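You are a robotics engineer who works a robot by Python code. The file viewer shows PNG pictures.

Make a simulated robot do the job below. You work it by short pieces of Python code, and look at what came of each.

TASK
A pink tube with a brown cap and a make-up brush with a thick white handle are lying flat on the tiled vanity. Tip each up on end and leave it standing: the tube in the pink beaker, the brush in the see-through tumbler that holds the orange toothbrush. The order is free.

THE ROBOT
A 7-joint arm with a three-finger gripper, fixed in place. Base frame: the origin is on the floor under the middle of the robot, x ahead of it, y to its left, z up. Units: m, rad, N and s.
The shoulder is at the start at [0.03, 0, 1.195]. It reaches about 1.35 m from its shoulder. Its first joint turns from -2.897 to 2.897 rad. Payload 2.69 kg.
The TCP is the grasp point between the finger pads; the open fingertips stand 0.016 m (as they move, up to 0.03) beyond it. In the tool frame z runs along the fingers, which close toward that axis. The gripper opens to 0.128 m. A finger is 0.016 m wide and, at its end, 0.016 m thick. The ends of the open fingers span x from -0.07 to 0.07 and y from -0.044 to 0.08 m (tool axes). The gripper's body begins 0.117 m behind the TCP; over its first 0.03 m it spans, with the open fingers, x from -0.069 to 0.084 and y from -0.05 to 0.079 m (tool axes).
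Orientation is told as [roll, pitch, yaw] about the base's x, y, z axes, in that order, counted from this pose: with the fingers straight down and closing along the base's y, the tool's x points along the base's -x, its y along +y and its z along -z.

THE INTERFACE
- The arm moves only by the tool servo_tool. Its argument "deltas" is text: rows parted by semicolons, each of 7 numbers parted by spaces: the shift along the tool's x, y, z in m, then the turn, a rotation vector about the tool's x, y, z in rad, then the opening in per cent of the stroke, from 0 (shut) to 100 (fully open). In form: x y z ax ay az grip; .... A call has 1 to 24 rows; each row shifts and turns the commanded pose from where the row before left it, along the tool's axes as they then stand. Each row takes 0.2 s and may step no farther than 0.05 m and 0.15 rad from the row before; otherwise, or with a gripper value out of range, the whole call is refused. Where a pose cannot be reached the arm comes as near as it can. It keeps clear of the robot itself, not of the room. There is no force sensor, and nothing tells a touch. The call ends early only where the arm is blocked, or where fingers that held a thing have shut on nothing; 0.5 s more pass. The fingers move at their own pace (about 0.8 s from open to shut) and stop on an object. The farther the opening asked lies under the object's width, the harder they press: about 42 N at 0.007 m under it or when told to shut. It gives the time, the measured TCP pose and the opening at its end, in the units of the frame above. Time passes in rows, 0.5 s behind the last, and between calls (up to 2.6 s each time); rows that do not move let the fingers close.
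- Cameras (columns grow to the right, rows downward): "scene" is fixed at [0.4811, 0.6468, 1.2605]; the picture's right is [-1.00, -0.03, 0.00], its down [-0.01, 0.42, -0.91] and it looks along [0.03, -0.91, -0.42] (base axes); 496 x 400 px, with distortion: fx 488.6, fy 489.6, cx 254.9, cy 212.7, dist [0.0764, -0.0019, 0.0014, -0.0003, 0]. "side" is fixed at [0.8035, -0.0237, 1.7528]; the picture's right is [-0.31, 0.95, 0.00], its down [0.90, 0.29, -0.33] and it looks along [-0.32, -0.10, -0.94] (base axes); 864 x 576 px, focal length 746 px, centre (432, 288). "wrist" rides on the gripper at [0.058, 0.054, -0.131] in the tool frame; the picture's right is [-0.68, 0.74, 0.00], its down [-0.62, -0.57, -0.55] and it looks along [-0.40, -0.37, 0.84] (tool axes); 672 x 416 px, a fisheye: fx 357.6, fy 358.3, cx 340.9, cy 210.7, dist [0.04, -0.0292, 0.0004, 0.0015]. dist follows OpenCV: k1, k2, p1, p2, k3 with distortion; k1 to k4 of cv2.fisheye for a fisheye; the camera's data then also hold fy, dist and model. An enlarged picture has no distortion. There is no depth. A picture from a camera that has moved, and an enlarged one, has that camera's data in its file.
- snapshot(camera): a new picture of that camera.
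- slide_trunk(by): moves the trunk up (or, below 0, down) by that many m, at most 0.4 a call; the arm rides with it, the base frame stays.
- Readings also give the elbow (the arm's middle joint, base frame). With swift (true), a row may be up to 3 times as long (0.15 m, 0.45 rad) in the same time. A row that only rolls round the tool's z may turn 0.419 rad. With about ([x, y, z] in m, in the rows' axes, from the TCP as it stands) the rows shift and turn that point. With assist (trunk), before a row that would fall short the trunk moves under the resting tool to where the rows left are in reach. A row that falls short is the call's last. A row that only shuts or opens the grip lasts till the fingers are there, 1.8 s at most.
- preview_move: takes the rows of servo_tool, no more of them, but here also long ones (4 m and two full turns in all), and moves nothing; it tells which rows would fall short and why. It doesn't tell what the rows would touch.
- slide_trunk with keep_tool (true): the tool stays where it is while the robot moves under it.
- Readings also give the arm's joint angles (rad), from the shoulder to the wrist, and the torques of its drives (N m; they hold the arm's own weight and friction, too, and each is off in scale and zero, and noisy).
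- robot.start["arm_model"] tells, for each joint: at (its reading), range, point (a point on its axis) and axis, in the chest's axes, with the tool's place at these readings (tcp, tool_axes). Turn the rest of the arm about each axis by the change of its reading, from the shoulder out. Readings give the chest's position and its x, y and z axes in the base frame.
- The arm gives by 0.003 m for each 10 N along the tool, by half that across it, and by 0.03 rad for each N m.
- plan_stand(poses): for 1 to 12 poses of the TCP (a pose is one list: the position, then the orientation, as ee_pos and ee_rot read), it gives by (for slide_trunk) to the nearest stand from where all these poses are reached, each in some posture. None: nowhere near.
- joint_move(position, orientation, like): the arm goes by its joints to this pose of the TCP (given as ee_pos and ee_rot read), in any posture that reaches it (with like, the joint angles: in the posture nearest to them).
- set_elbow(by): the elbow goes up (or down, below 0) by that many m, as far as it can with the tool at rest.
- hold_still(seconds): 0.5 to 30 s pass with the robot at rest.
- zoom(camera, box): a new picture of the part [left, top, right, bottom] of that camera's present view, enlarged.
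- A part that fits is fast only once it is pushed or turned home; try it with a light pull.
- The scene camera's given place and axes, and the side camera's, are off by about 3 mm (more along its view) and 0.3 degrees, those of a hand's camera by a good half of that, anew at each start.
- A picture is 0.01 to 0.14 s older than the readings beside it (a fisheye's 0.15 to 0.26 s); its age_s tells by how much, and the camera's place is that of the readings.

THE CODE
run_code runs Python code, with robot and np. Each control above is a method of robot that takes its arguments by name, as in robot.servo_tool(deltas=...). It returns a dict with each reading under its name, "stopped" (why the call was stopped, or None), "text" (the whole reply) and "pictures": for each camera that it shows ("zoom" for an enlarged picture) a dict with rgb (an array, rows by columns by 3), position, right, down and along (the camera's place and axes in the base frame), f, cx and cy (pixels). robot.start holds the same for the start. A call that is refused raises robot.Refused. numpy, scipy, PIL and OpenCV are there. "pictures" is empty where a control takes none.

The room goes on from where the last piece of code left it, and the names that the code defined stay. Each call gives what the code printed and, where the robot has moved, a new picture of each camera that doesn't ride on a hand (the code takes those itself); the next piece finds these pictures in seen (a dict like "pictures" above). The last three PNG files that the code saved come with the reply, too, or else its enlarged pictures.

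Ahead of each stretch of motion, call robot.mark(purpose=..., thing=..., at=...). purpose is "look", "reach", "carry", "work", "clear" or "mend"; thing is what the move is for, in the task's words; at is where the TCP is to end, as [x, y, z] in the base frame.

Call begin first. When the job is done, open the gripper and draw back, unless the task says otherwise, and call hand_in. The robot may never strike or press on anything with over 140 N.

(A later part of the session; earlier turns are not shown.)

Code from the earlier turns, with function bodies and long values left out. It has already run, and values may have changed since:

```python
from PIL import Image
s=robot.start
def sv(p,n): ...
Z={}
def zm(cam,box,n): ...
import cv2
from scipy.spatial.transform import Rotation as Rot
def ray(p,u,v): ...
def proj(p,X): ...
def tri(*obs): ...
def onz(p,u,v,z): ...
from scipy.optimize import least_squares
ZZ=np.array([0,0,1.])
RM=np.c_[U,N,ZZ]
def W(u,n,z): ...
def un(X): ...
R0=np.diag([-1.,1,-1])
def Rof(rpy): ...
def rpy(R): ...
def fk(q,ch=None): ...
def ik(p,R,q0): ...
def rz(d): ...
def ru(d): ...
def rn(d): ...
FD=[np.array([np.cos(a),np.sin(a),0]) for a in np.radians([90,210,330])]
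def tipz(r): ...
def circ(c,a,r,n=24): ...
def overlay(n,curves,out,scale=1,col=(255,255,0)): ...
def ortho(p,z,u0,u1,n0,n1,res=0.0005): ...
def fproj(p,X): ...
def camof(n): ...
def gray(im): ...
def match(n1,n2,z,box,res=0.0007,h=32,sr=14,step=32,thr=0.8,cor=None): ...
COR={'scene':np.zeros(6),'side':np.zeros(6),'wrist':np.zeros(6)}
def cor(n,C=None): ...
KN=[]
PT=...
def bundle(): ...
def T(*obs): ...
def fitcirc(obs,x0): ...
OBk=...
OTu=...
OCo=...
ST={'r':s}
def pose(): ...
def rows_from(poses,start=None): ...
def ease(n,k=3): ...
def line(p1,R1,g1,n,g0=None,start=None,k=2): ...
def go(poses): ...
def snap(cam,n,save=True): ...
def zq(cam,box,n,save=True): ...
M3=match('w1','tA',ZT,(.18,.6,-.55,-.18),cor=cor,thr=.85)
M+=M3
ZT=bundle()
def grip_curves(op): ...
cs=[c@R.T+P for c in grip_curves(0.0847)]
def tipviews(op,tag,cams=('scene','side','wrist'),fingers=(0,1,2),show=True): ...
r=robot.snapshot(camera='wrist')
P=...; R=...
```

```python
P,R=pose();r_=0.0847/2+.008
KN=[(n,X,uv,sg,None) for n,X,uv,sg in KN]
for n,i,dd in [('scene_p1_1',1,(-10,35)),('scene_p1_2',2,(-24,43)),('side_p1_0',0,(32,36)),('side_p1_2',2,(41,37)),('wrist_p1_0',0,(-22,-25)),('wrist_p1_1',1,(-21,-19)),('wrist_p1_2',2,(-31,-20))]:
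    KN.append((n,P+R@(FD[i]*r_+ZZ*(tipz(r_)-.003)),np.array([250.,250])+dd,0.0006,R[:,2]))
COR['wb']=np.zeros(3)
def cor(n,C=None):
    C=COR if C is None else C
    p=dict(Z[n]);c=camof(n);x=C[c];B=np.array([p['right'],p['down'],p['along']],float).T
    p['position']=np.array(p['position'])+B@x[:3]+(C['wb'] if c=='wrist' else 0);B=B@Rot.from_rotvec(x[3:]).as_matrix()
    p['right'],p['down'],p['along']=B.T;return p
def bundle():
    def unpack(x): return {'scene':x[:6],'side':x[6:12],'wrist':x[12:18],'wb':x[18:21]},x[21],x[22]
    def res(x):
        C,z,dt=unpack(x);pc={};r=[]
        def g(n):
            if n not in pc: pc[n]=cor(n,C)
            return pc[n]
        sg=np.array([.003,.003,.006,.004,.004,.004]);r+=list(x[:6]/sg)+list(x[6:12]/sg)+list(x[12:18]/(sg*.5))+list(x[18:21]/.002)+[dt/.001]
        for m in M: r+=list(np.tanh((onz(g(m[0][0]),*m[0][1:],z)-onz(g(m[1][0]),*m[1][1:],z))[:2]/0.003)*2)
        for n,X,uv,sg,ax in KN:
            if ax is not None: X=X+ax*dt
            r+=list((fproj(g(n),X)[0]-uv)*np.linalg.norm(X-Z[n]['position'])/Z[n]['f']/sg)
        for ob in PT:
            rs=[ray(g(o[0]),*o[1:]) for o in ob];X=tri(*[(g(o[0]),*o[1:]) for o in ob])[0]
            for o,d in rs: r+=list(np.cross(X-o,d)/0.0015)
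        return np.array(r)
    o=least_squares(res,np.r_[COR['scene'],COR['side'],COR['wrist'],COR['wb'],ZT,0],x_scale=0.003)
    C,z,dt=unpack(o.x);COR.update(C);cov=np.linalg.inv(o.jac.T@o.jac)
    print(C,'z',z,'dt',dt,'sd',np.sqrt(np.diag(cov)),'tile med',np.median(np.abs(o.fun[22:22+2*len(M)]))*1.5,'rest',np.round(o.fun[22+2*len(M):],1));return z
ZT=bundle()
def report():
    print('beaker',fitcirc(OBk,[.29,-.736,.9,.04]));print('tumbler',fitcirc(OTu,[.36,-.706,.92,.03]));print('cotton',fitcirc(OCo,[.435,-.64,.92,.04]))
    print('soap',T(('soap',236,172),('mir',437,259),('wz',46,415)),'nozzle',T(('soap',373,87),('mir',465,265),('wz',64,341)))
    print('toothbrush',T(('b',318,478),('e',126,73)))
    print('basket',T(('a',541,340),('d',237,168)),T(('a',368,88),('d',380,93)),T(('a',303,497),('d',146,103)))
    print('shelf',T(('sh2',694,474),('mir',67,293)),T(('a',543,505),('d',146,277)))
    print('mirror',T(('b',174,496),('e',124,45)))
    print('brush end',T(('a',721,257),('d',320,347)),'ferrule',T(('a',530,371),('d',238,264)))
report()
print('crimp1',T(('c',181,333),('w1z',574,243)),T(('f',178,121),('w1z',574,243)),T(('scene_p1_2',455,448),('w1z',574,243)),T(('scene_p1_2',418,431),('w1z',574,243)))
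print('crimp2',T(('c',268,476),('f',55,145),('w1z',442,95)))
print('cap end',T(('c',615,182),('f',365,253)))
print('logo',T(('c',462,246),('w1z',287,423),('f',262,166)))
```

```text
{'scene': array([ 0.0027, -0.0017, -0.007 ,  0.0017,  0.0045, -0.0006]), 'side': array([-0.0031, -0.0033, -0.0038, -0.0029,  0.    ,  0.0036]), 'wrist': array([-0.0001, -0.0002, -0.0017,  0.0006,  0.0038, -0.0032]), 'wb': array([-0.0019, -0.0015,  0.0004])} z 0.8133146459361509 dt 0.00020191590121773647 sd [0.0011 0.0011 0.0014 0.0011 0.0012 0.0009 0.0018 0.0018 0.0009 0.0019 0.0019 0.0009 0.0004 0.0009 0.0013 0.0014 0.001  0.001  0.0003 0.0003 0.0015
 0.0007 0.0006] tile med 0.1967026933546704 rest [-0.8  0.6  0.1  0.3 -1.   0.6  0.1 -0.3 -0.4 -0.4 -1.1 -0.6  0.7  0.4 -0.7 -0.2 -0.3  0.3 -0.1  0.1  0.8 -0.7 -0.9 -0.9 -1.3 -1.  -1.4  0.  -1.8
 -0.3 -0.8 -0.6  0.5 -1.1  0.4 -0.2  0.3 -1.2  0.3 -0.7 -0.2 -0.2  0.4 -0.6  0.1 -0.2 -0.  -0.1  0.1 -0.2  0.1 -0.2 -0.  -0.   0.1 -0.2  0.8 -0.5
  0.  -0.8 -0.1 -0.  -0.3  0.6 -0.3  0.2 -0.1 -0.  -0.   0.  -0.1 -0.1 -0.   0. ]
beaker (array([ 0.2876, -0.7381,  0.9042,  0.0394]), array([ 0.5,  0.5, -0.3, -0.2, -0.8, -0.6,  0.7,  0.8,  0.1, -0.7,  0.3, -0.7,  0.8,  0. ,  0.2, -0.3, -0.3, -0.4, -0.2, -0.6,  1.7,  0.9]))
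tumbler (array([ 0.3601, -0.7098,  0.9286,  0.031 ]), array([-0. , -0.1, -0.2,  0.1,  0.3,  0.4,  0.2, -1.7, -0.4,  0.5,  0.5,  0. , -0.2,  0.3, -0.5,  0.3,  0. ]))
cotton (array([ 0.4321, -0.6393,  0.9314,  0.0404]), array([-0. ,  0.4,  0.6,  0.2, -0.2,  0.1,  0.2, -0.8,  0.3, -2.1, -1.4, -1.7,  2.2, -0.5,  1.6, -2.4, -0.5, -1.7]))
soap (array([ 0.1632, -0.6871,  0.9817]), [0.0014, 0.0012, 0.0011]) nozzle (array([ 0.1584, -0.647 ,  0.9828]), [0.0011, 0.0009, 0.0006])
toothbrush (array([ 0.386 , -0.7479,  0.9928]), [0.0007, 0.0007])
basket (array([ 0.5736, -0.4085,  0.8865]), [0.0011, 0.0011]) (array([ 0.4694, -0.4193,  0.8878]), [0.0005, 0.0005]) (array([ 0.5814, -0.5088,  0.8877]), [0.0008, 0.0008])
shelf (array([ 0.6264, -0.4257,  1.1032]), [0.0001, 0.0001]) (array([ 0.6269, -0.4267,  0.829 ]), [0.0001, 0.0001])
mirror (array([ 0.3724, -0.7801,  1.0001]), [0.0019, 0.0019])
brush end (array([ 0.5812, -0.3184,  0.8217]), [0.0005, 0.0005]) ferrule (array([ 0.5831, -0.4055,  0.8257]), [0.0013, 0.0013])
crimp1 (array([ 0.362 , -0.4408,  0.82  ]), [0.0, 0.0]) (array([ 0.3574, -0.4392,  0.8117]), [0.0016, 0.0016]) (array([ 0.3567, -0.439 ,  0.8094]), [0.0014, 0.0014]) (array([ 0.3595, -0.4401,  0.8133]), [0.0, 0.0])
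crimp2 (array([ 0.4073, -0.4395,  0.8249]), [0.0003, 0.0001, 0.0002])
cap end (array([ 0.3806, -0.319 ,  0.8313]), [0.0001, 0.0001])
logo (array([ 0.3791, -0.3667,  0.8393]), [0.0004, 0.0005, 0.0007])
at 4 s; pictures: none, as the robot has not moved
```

```python
from scipy.optimize import minimize,differential_evolution
def seg(a,b,r,n): return np.c_[np.linspace(a,b,n),np.full(n,r)]
def grip_spheres(op):
    r=op/2+0.008;tz=tipz(r);S=[]
    for d in FD:
        t=np.cross(ZZ,d)
        S.append(seg(d*r+ZZ*(tz-.006),d*r+ZZ*(tz-.08),.008,16))
        S.append(np.c_[circ(d*r+ZZ*(tz-.003),ZZ,.005,6),np.full(7,.003)])
        S.append(seg(d*(r+.006)+ZZ*(tz-.081),d*.04+ZZ*-.117,.009,8))
        for b in (0.039,0.081):
            for sg in(-1,1): S.append(np.c_[circ(d*(r+0.008)+ZZ*(tz-b)+sg*t*0.006,t,0.004,6),np.full(7,.003)])
    for z in(-.122,-.145,-.17): S.append(np.c_[circ(ZZ*z,ZZ,.046,30),np.full(31,.005)])
    S.append([[.066,.061,-.137,.02],[-.047,.047,-.14,.024],[-.047,.047,-.16,.024],[0,0,-.21,.035],[0,0,-.28,.06]])
    return np.vstack(S)
def sd_cyl(X,c,R,z1):
    a=np.hypot(X[:,0]-c[0],X[:,1]-c[1])-R;b=X[:,2]-z1
    return np.minimum(np.maximum(a,b),0)+np.hypot(np.maximum(a,0),np.maximum(b,0))
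def sd_cup(X,c,R,Rb,z1,th=.003):
    Rz=Rb+(R-Rb)*np.clip((X[:,2]-ZT)/(z1-ZT),0,1)
    a=np.abs(np.hypot(X[:,0]-c[0],X[:,1]-c[1])-(Rz-th/2))-th/2;b=X[:,2]-z1
    return np.minimum(np.maximum(a,b),0)+np.hypot(np.maximum(a,0),np.maximum(b,0))
def sd_box(X,c,h,yaw=0,rr=0):
    q=np.abs((X-c)@rz(yaw))-(np.array(h)-rr);return np.linalg.norm(np.maximum(q,0),axis=1)+np.minimum(q.max(1),0)-rr
def sd_seg(X,a,b,r):
    a=np.array(a);b=np.array(b);t=np.clip((X-a)@(b-a)/((b-a)@(b-a)),0,1);return np.linalg.norm(X-a-np.outer(t,b-a),axis=1)-r
BK=np.array([.2876,-.7381]);TU=np.array([.3601,-.7098])
TB0=np.array([.345,-.694,.824]);TB1=np.array([.386,-.748,.993])
BOX={'soap':([.163,-.687,.89],[.038,.022,.055],7,.012),'pump':([.161,-.672,.965],[.013,.027,.019],7,.005),'basket':([.5255,-.464,.85],[.054,.052,.038],5,.004),'shelf':(np.array([.6265,-.426,.958])+rz(15)@[.1,-.075,0],[.1,.075,.146],15,0)}
OBS={'beaker':lambda X:sd_cup(X,BK,.0394,.035,.9042),'tumbler':lambda X:sd_cup(X,TU,.031,.028,.9286),'cotton':lambda X:sd_cyl(X,(.4321,-.6393),.041,.9314),
 'tb':lambda X:np.minimum(sd_seg(X,TB0,TB1,.006),sd_seg(X,TB1+[-.004,.006,-.003],TB1+[-.009,.012,-.02],.009)),'mist':lambda X:sd_cyl(X,(.509,-.627),.024,.982),
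 'wall':lambda X:X[:,1]+.795,'mirror':lambda X:sd_box(X,[0,-.83,1.3],[.374,.05,.302]),'plug':lambda X:sd_cyl(X,(.236,-.629),.02,.856),'sink':lambda X:sd_cyl(X,(.03,-.53),.27,.842),
 'bottles':lambda X:np.minimum(sd_cyl(X,(.543,-.47),.017,.93),sd_cyl(X,(.506,-.462),.017,.916))}
for k,v in BOX.items(): OBS[k]=(lambda v:lambda X:sd_box(X,*v))(v)
def clear(S,p,R,skip=()):
    X=(S[:,:3]@R.T+p)@RM;return {k:float((f(X)-S[:,3]).min()) for k,f in OBS.items() if k not in skip}
def boxcur(c,h,yaw,rr):
    C=[]
    for sz in(-1,1): C.append((np.array([[a*h[0],b*h[1],sz*h[2]] for a,b in[(-1,-1),(1,-1),(1,1),(-1,1),(-1,-1)]])@rz(yaw).T+c)@RM.T)
    return C+[np.array([C[0][i],C[1][i]]) for i in range(4)]
env=sum([boxcur(*v) for v in BOX.values()],[])+[np.array([W(*TB0),W(*TB1)])]+[circ(W(*c,z),ZZ,r) for c,z,r in[(BK,.9042,.0394),(BK,ZT,.035),(BK,ZT+.006,.032),(TU,.9286,.031),(TU,ZT,.028)]]
overlay(cor('scene'),env,'o1.png',2.4);overlay(cor('side'),env,'o2.png',1.6);overlay(cor('b'),env,'o3.png',1.2)
CR=W(.3835,-.440,.8198);CE=W(.3806,-.319,.8313);ax=(CE-CR)/np.linalg.norm(CE-CR);LT=np.linalg.norm(CE-CR)
wd=W(.048,0,.0105);wd-=ax*(wd@ax);wd/=np.linalg.norm(wd);nm=np.cross(wd,ax)
def tube_pts():
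    o=[];t=np.linspace(0,2*np.pi,20,endpoint=False)
    for d in np.linspace(0,LT,16):
        f=min(d/.1,1);a=.0245+(.0175-.0245)*f;b=.001+.0165*f
        o.append(CR+ax*d+np.outer(a*np.cos(t),wd)+np.outer(b*np.sin(t),nm))
    return np.vstack(o)
Rg=rn(-8)@ru(4)@rz(-133.6)@R0
print('tool z',un(Rg[:,2]),'tube normal',un(nm))
for d in(.0424,.028):
    hw=.0245-.007*d/.1;rg=(hw+.008)/.866;pg=CR+ax*d+Rg[:,1]*rg/2-Rg[:,2]*.025
    TS=np.c_[(tube_pts()-pg)@Rg,np.zeros(320)];GS=grip_spheres(2*(rg-.008)+.007);ce=Rg.T@(CE-pg)
    for drop in(.005,.015,.025,.035,.045):
        def mk(x):
            R=rz(x[2])@rn(x[4])@ru(-94+x[3])@rn(8)@Rg;return W(BK[0]+x[0],BK[1]+x[1],ZT+.007+drop)-R@ce,R
        def f(x):
            p,R=mk(x);return -min(min(clear(GS,p,R,('shelf','basket','bottles','mist')).values()),clear(TS,p,R,[k for k in OBS if k!='beaker'])['beaker']+.001)
        o=differential_evolution(f,[(-.012,.012),(-.012,.012),(0,35),(0,14),(-10,10)],seed=0,maxiter=25,popsize=10,polish=False)
        print(d,drop,o.x,round(-o.fun,4),{k:round(v,3) for k,v in clear(GS,*mk(o.x)).items() if v<.02})
```

```text
tool z [ 0.1388  0.0698 -0.9879] tube normal [-0.2127 -0.0975  0.9722]
0.0424 0.005 [-0.0063  0.0004  2.8305  9.8717 -8.3867] 0.0002 {'beaker': 0.0, 'tumbler': 0.012, 'soap': 0.017}
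0.0424 0.015 [-0.0104  0.0097  8.1955  0.5093 -4.5293] 0.0023 {'beaker': 0.002, 'tumbler': 0.017, 'soap': 0.016}
0.0424 0.025 [-0.0038  0.0057 18.4118  0.5395 -2.1483] 0.01 {'beaker': 0.01, 'tumbler': 0.01, 'soap': 0.012}
0.0424 0.035 [ 0.0023  0.0029 14.6519  0.088  -8.2142] 0.0139 {'beaker': 0.016, 'tumbler': 0.014, 'soap': 0.014}
0.0424 0.045 [ 0.0013  0.0014 13.9661  1.329  -6.8152] 0.0157 {'tumbler': 0.016, 'soap': 0.016}
0.028 0.005 [-0.0062  0.0084  9.3623  3.0583 -0.4571] 0.0051 {'beaker': 0.005, 'tumbler': 0.005}
0.028 0.015 [-0.0005  0.0042 16.1552  1.2387 -5.1484] 0.0116 {'beaker': 0.012, 'tumbler': 0.012, 'soap': 0.012}
0.028 0.025 [ 0.002   0.0022 14.3963  0.295  -5.9943] 0.0138 {'tumbler': 0.014, 'soap': 0.014}
0.028 0.035 [ 0.0004  0.0015 18.6982  3.8041 -3.3529] 0.016 {'tumbler': 0.016, 'soap': 0.016}
0.028 0.045 [-0.      0.     21.3826  0.9639 -0.2044] 0.018 {'soap': 0.02}
at 4 s; pictures: o1.png, o2.png, o3.png
```

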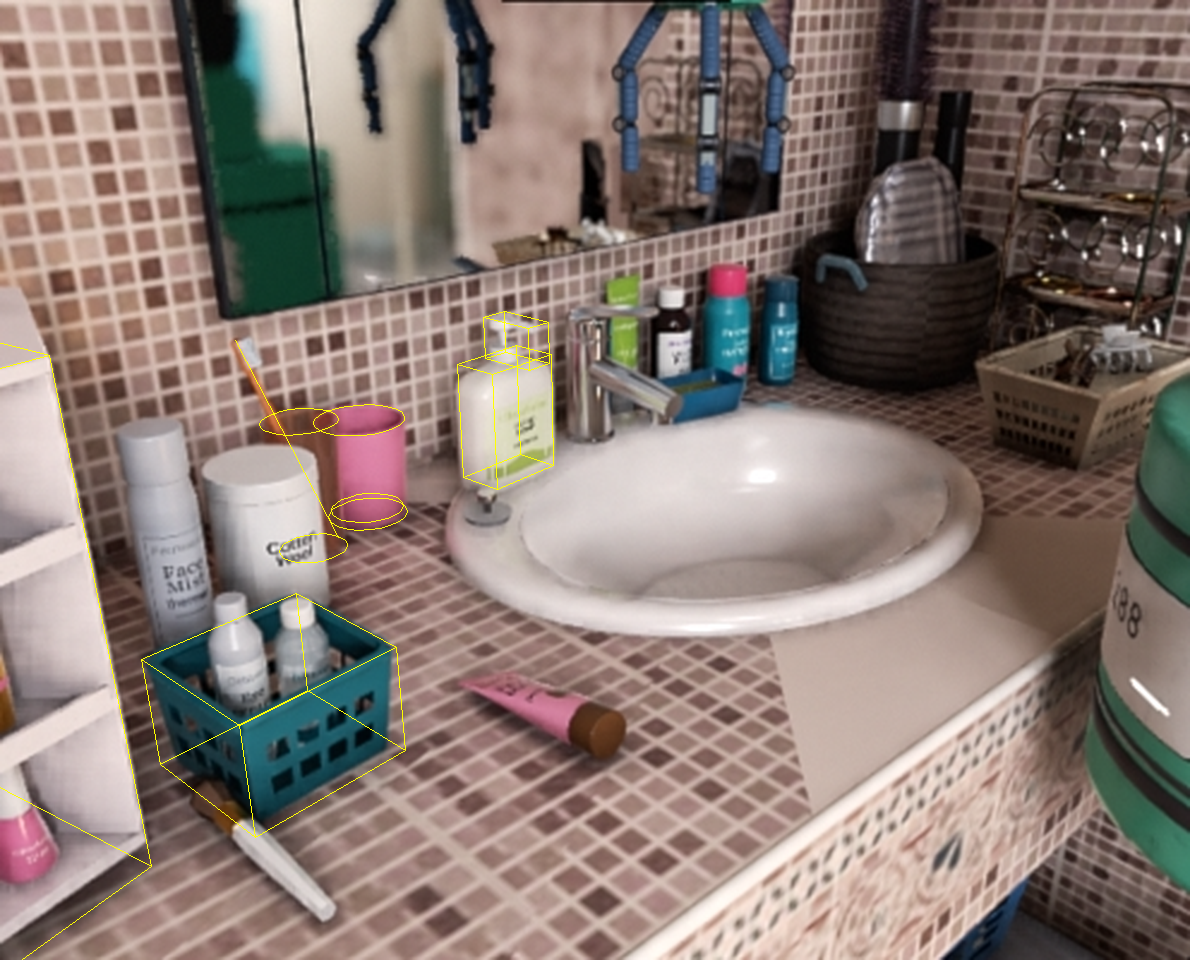

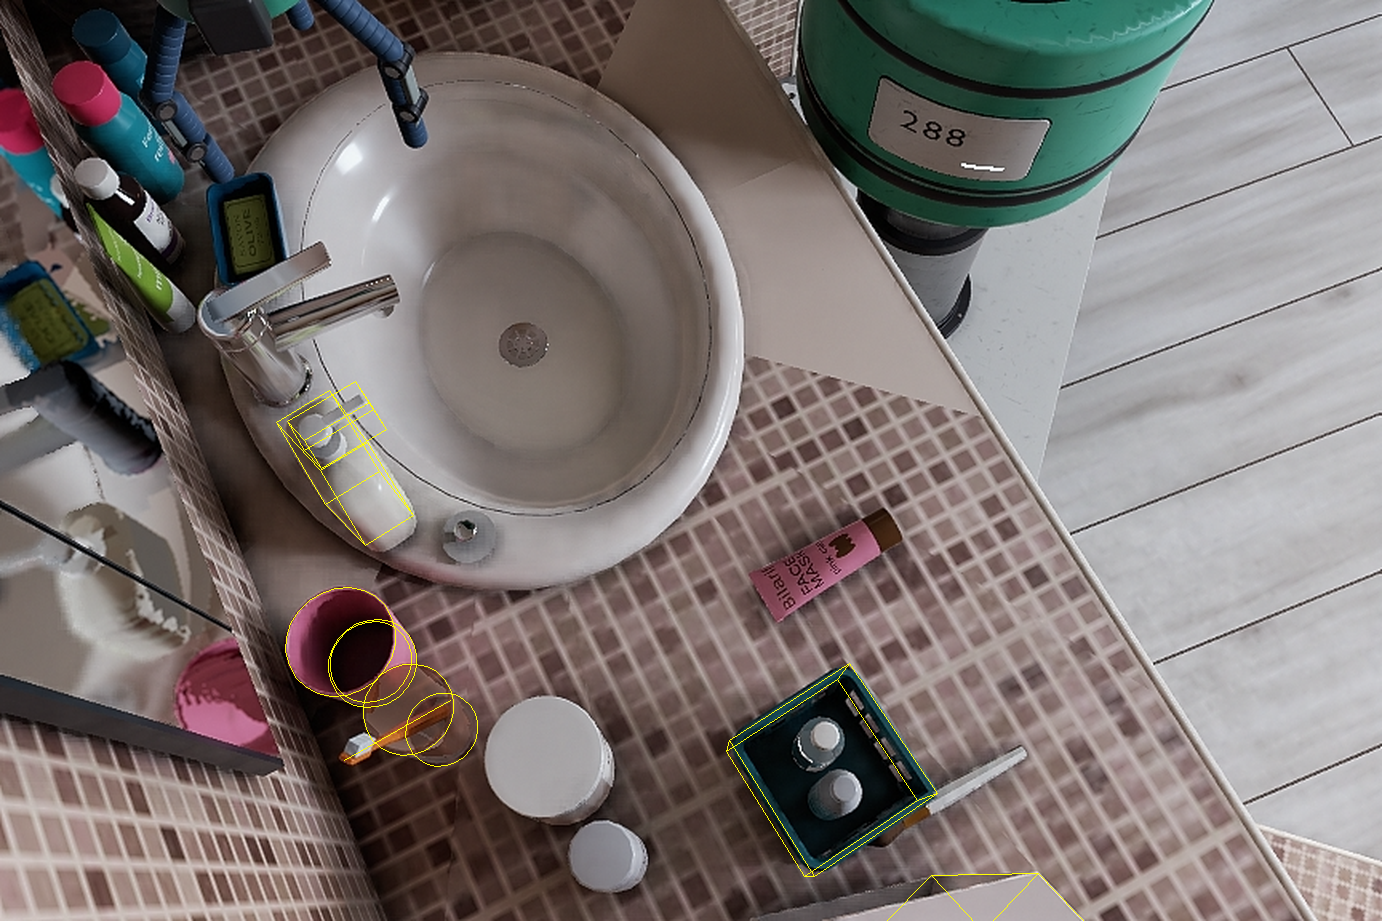

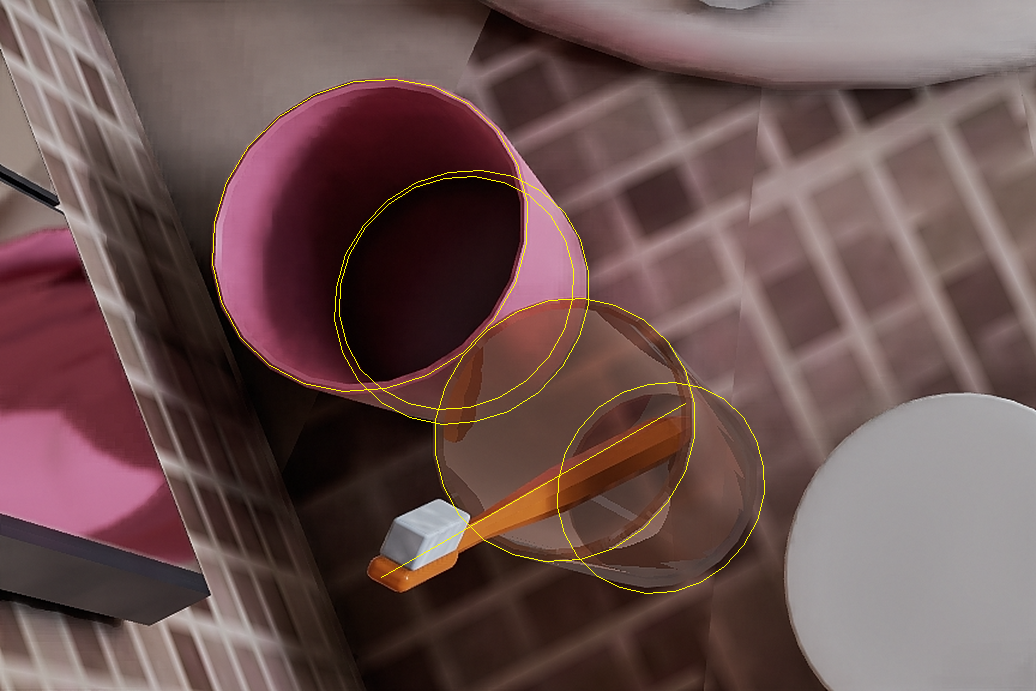

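```python
d=.0435;hw=.0245-.007*d/.1;rg=(hw+.008)/.866;pg=CR+ax*d+Rg[:,1]*rg/2-Rg[:,2]*.025
GS=grip_spheres(2*(rg-.008));low=((GS[:,:3]@Rg.T+pg)[:,2]-GS[:,3]).min()
pg=pg+Rg[:,2]*(ZT+.0018-low)/Rg[2,2]
print(un(pg),[un(pg+Rg@(f*rg+ZZ*tipz(rg))) for f in FD],clear(grip_spheres(.08),pg,Rg)['basket'])
robot.mark(purpose='reach',thing='pink tube with a brown cap',at=pg.tolist())
ps=line(pg,Rg,0.070,6,g0=0.085)+[(pg,Rg,g) for g in(.062,.054,.043,.043)]
r=go(ps)
snap('wrist','w2');zq('scene',[170,235,280,330],'s2z')
q=fproj(Z['w2'],W(.382,-.40,.825))[0];zq('wrist',[q[0]-130,q[1]-130,q[0]+130,q[1]+130],'w2z')
```

```text
[ 0.3792 -0.4156  0.8499] [array([ 0.3846, -0.4474,  0.818 ]), array([ 0.3537, -0.3972,  0.8172]), array([ 0.412 , -0.3958,  0.8255])] 0.043358898747596616
time: 7.4
ee_pos: [0.5622, -0.0256, 0.8516]
ee_rot: [-0.061, 0.145, -2.326]
opening: 0.0478
joint angles: [0.129, 0.152, 0.819, 1.798, 0.436, 0.368, 1.785]
joint torques: [-1.27, -30.0, -18.63, -9.81, -0.09, 0.35, -0.24]
elbow: [0.3235, -0.0367, 1.5841]
joints allow a turn about the tool's z of: [1.396, -4.887]
trunk travel left (down, up): [-0.142, 0.208]
chest position: [-0.0012, 0.0, 1.1942]
chest axes: [[1.0, 0.0003, -0.0001], [-0.0003, 1.0, 0.0], [0.0001, 0.0, 1.0]]
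un [ 0.3794 -0.4156  0.8516] err [ 0.0002 -0.0001  0.0017] [-0.001  -0.0064  0.0048]
at 7 s; pictures: scene, side, w2.png, s2z.png, w2z.png
```

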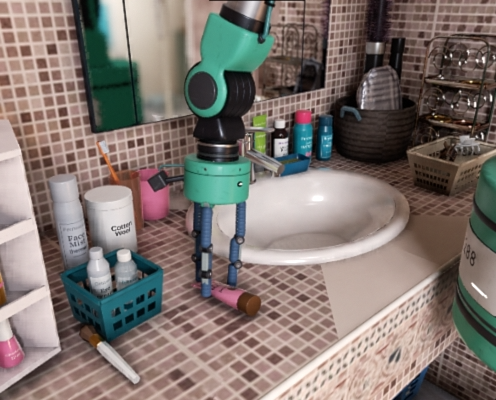

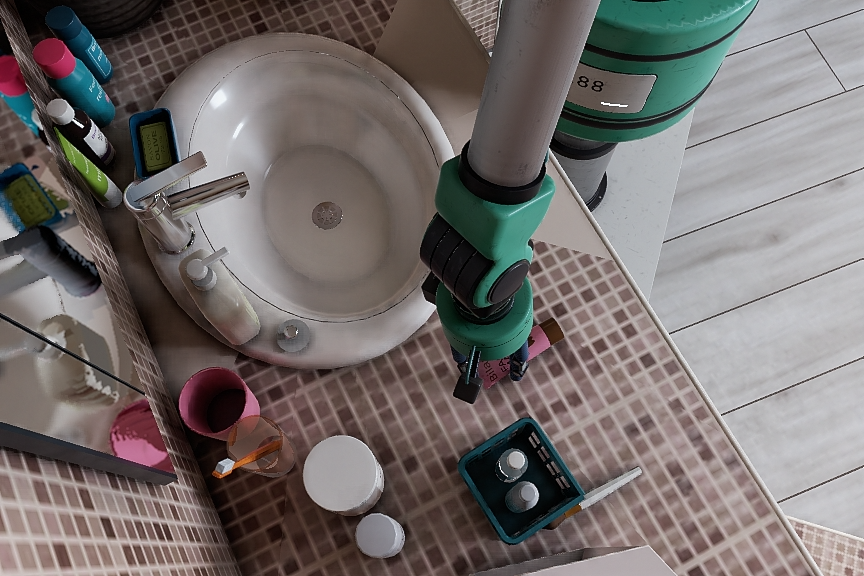

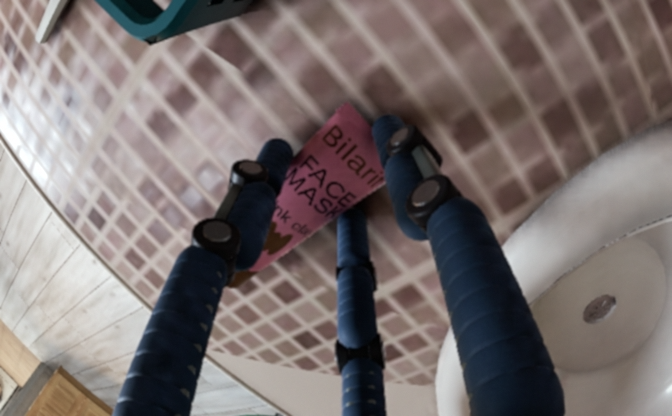

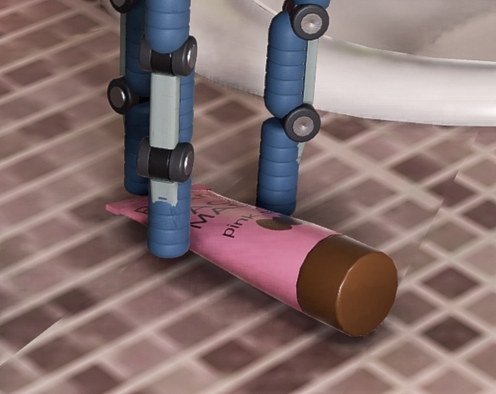

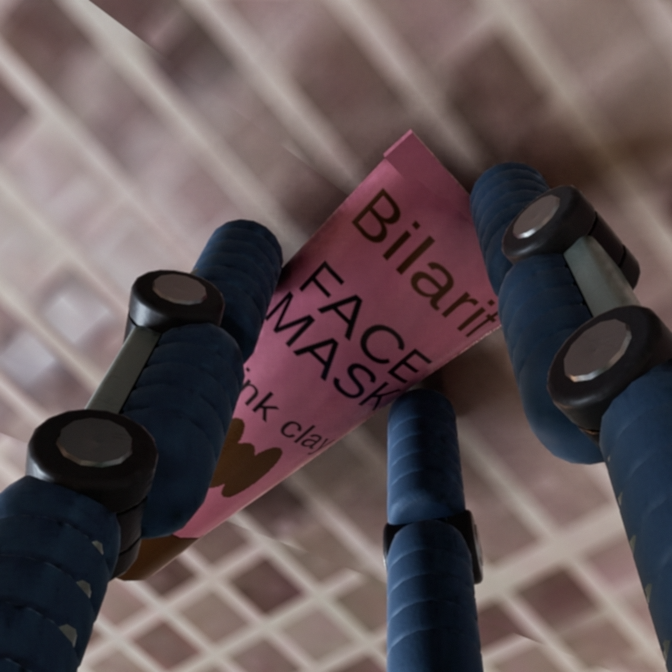

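```python
print('crimp2',T(('s2z',105,207),('w2z',409,129)))
print('logo',T(('s2z',271,222),('w2z',240,458)))
print('cap',un(onz(cor('s2z'),366,296,.8313)),'crimp1',un(onz(cor('s2z'),206,186,.8133)))
tipviews(0.0478,'p2',cams=('scene','wrist'))
zq('side',[460,320,556,400],'t2z')
```

```text
crimp2 (array([ 0.4069, -0.4406,  0.8235]), [0.0002, 0.0002])
logo (array([ 0.3789, -0.3707,  0.8388]), [0.0022, 0.0022])
cap [ 0.3808 -0.3194  0.8313] crimp1 [ 0.3587 -0.4379  0.8133]
at 7 s; pictures: tv_scene.png, tv_wrist.png, t2z.png
```

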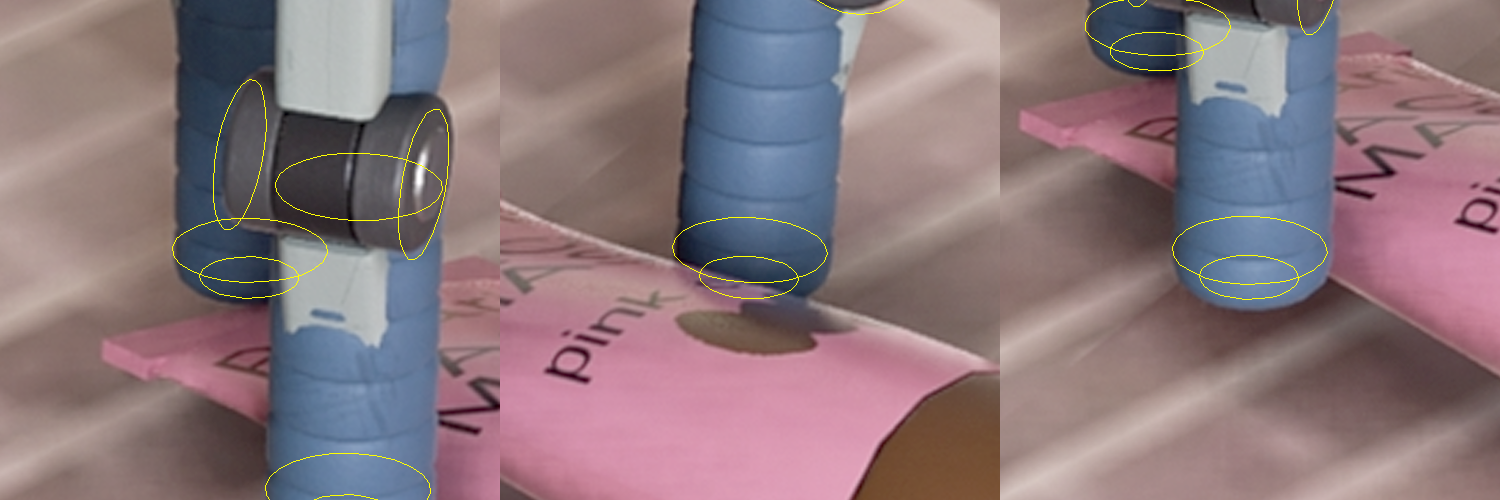

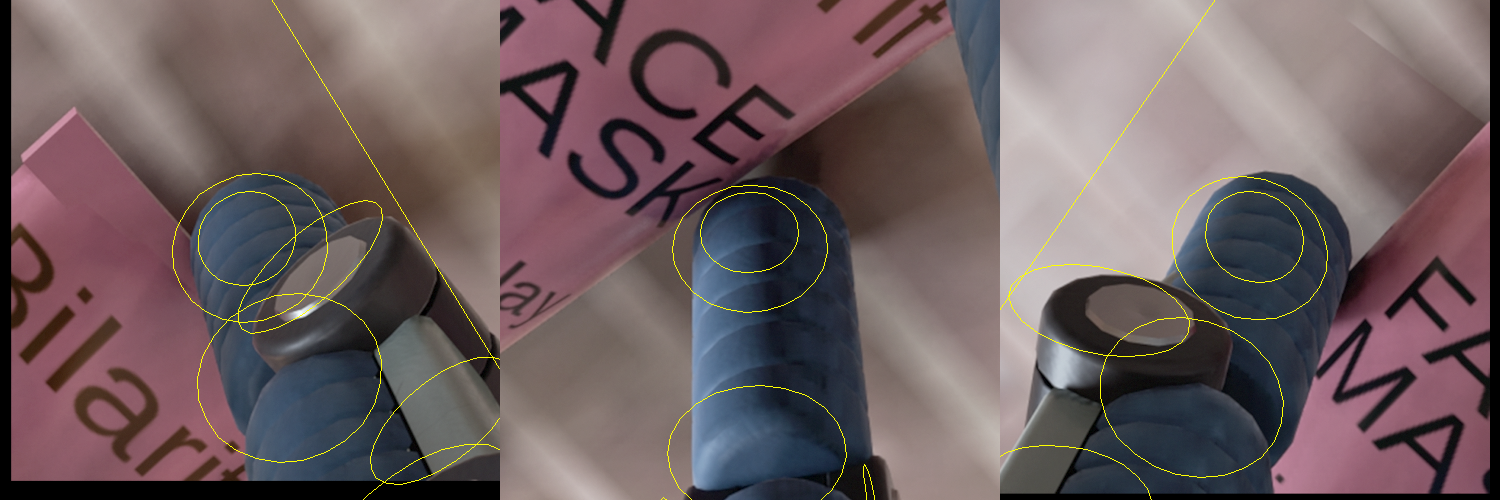

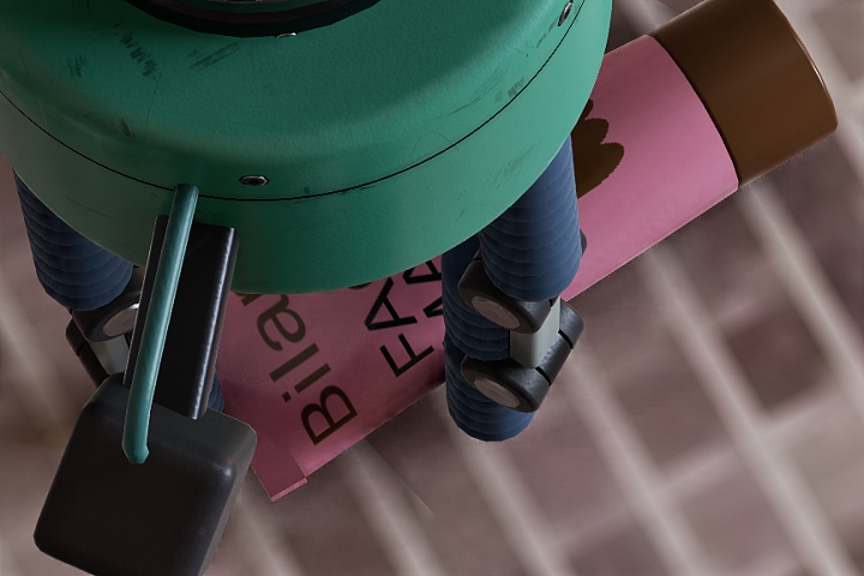

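```python
P,R=pose();rr=.032
tB=P+R@(FD[1]*rr+ZZ*.03)
R2=rn(1.5)@R;p2=tB+np.array([0,0,-.003])-R2@(FD[1]*rr+ZZ*.03)
print([un(p2+R2@(f*rr+ZZ*.03)) for f in FD])
robot.mark(purpose='mend',thing='pink tube with a brown cap',at=p2.tolist())
r=go([(P,R,.058),(P,R,.058),(p2,R2,.058),(p2,R2,.058),(p2,R2,.042),(p2,R2,.042)])
tipviews(r['opening'],'p3',cams=('scene','wrist'))
zq('scene',[170,235,280,330],'s3z')
```

```text
[array([ 0.385 , -0.4456,  0.8163]), array([ 0.3557, -0.3985,  0.8159]), array([ 0.4107, -0.3969,  0.8225])]
time: 9.9
ee_pos: [0.5625, -0.0247, 0.8475]
ee_rot: [-0.061, 0.116, -2.328]
opening: 0.0478
joint angles: [0.115, 0.178, 0.792, 1.803, 0.368, 0.372, 1.866]
joint torques: [-1.31, -30.34, -18.88, -10.06, -0.19, 0.39, -0.12]
elbow: [0.3302, -0.0343, 1.5832]
joints allow a turn about the tool's z of: [1.222, -5.061]
trunk travel left (down, up): [-0.142, 0.208]
chest position: [-0.0013, 0.0, 1.1942]
chest axes: [[1.0, 0.0003, -0.0001], [-0.0003, 1.0, 0.0], [0.0001, 0.0, 1.0]]
un [ 0.3803 -0.4152  0.8475] err [ 0.      0.0004 -0.0005] [-0.0026  0.0014 -0.002 ]
at 10 s; pictures: scene, side, tv_scene.png, tv_wrist.png, s3z.png
```

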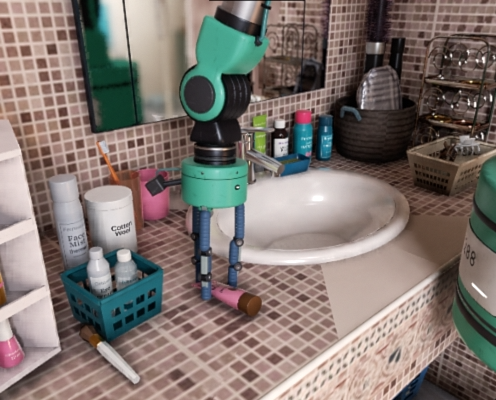

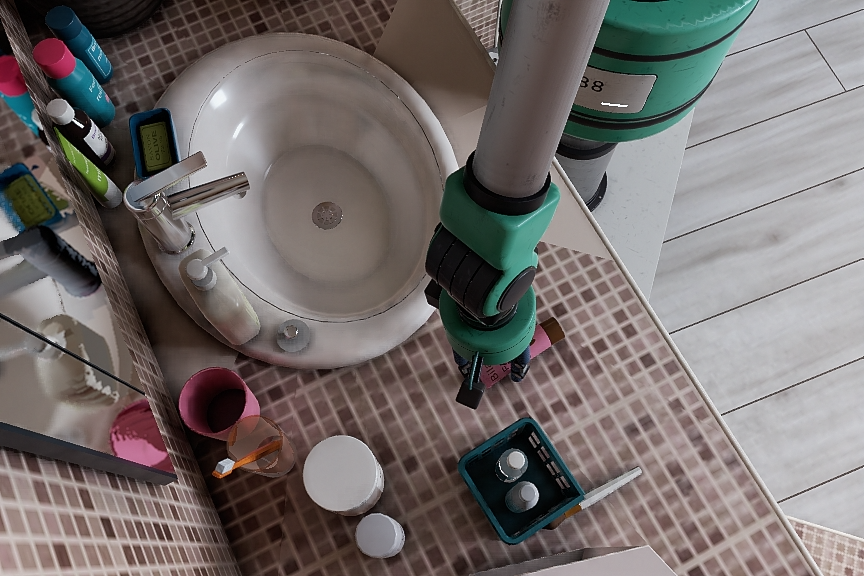

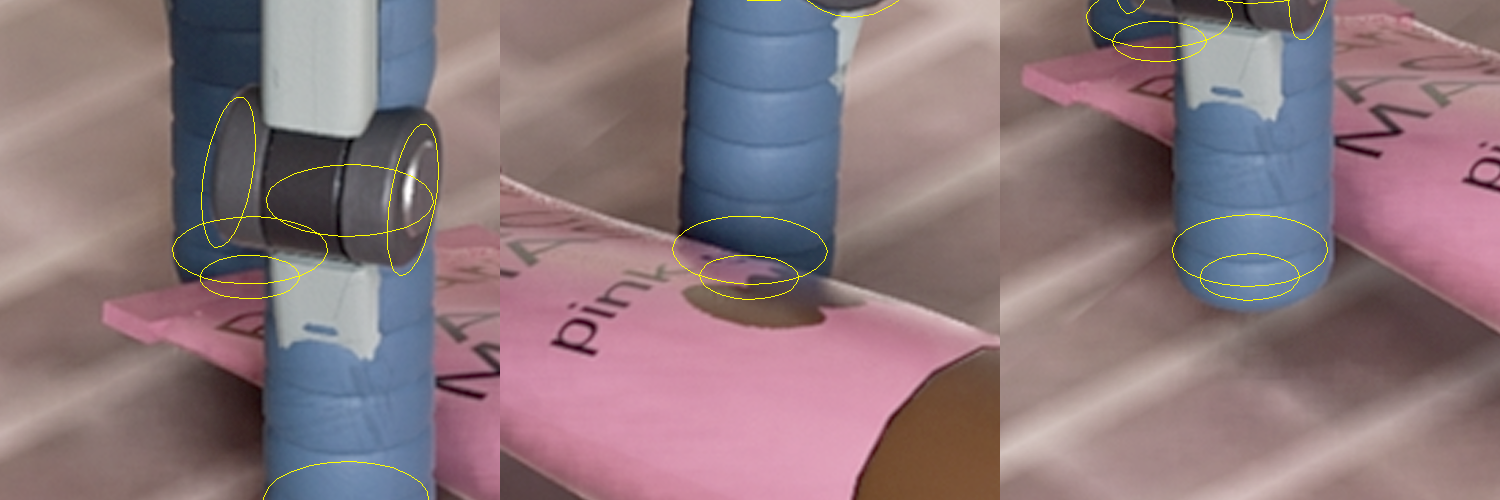

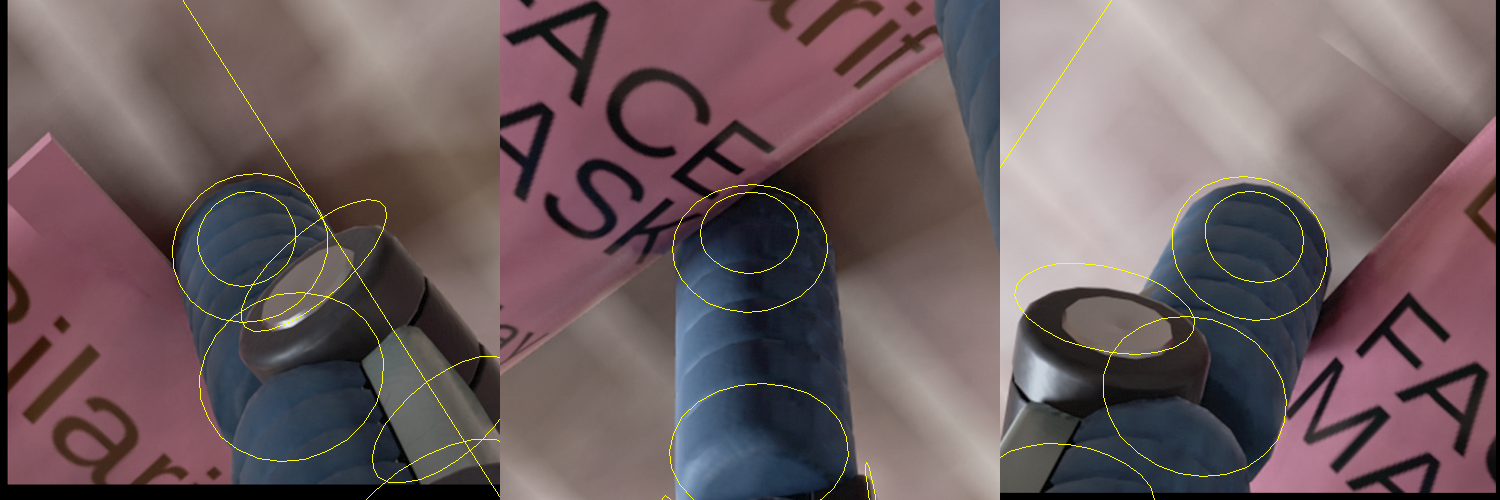

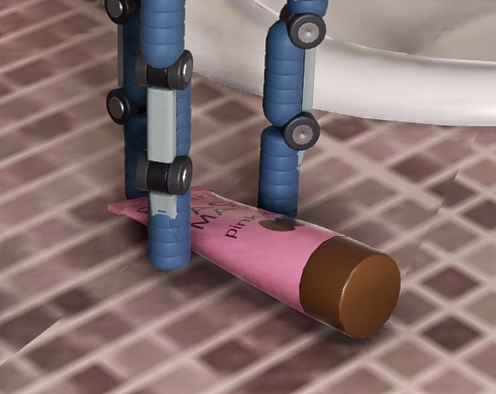

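```python
P,R=pose();Pg,Rgr=P.copy(),R.copy()
robot.mark(purpose='carry',thing='pink tube with a brown cap',at=W(.278,-.712,.935).tolist())
r=go(line(P+W(0,-.003,.04),R,.042,4))
snap('wrist','w4');zq('scene',[165,205,285,325],'s4z')
a=Z['wp3']['rgb'][60:330,180:460];b=Z['w4']['rgb'][60:330,180:460]
Image.fromarray(np.hstack([a,b])).resize((1400,675),Image.LANCZOS).save('cmp.png')
```

```text
time: 11.7
ee_pos: [0.5648, -0.0259, 0.8885]
ee_rot: [-0.062, 0.12, -2.327]
opening: 0.0416
joint angles: [0.12, 0.129, 0.745, 1.84, 0.321, 0.426, 1.911]
joint torques: [-0.92, -29.42, -18.58, -10.71, -0.05, 0.24, -0.11]
elbow: [0.3064, -0.0288, 1.612]
joints allow a turn about the tool's z of: [1.047, -5.061]
trunk travel left (down, up): [-0.142, 0.208]
chest position: [-0.0013, 0.0, 1.1942]
chest axes: [[1.0, 0.0003, -0.0001], [-0.0003, 1.0, 0.0], [0.0001, 0.0, 1.0]]
stopped in row 4: the held thing left the tool; the commanded pose is now the measured one
un [ 0.3811 -0.4177  0.8885] err [0.0008 0.0005 0.001 ] [ 0.0036 -0.002   0.0011]
at 12 s; pictures: scene, side, w4.png, s4z.png, cmp.png
```

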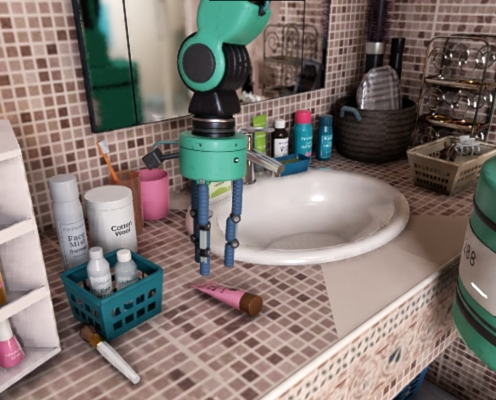

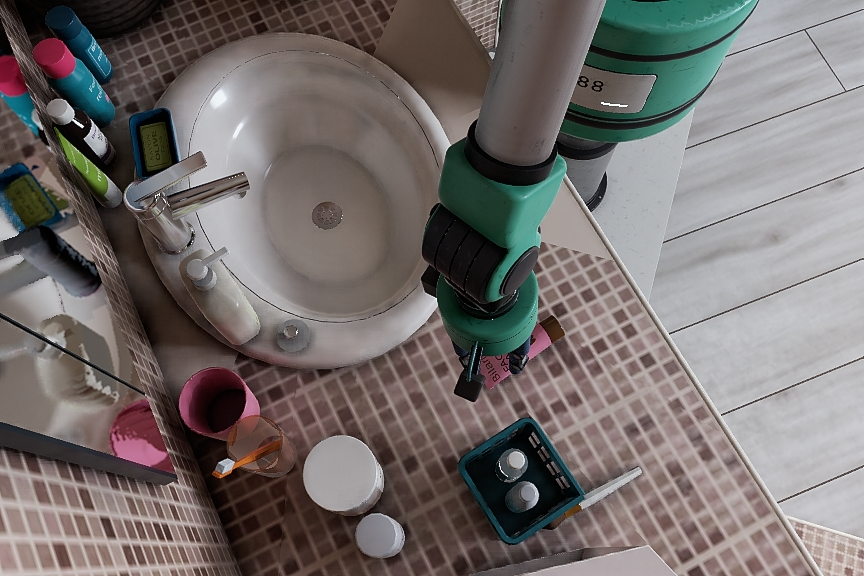

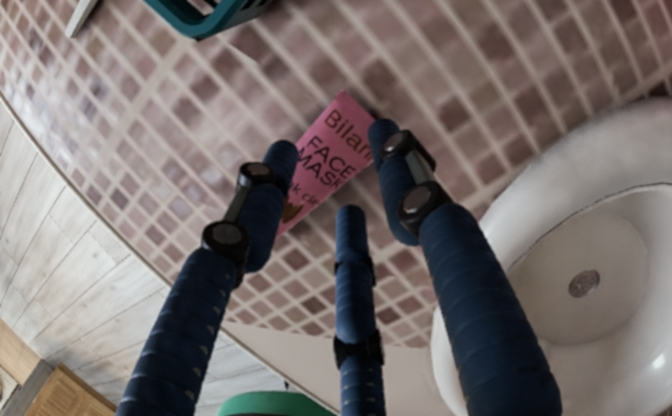

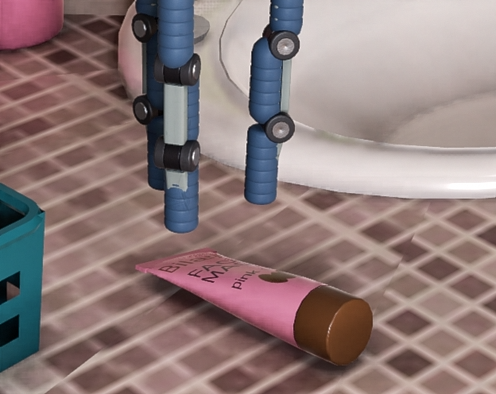

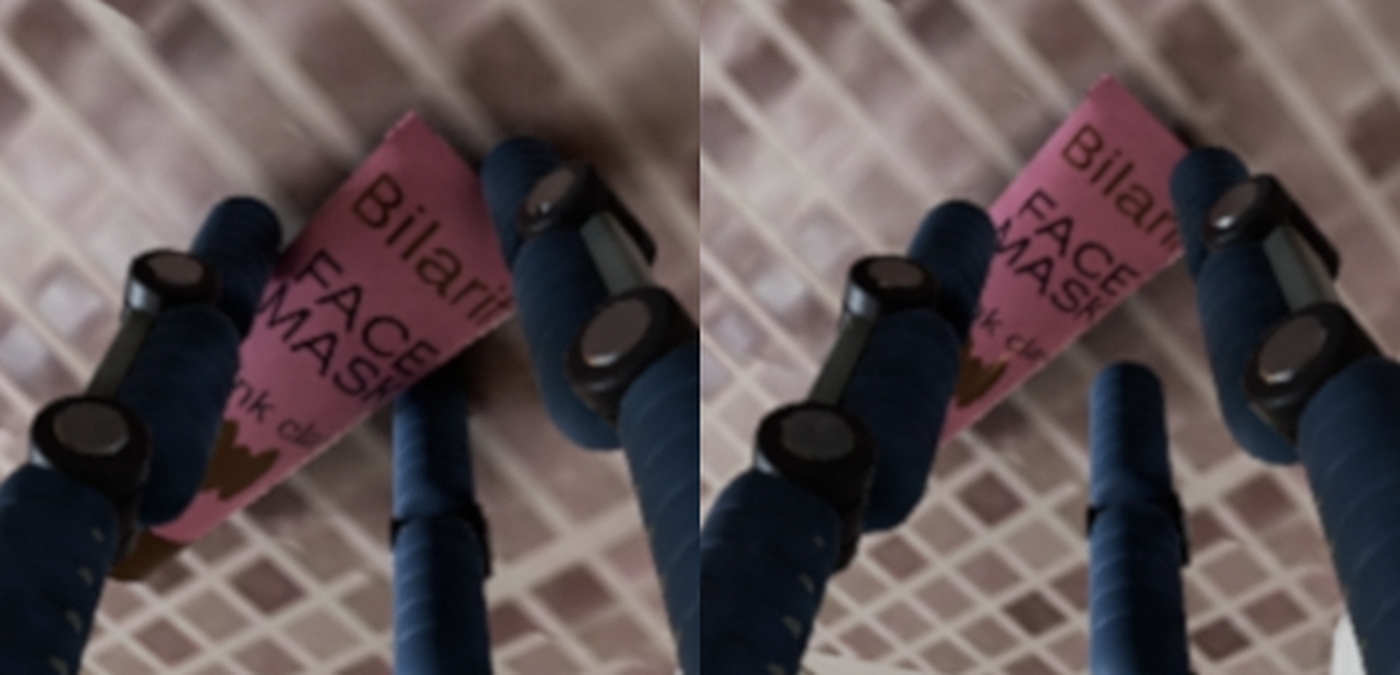

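```python
zq('scene',[185,262,270,330],'f2');zq('side',[460,305,580,400],'c2');zq('wrist',[240,70,420,250],'w4z')
```

```text
at 12 s; pictures: f2.png, c2.png, w4z.png
```

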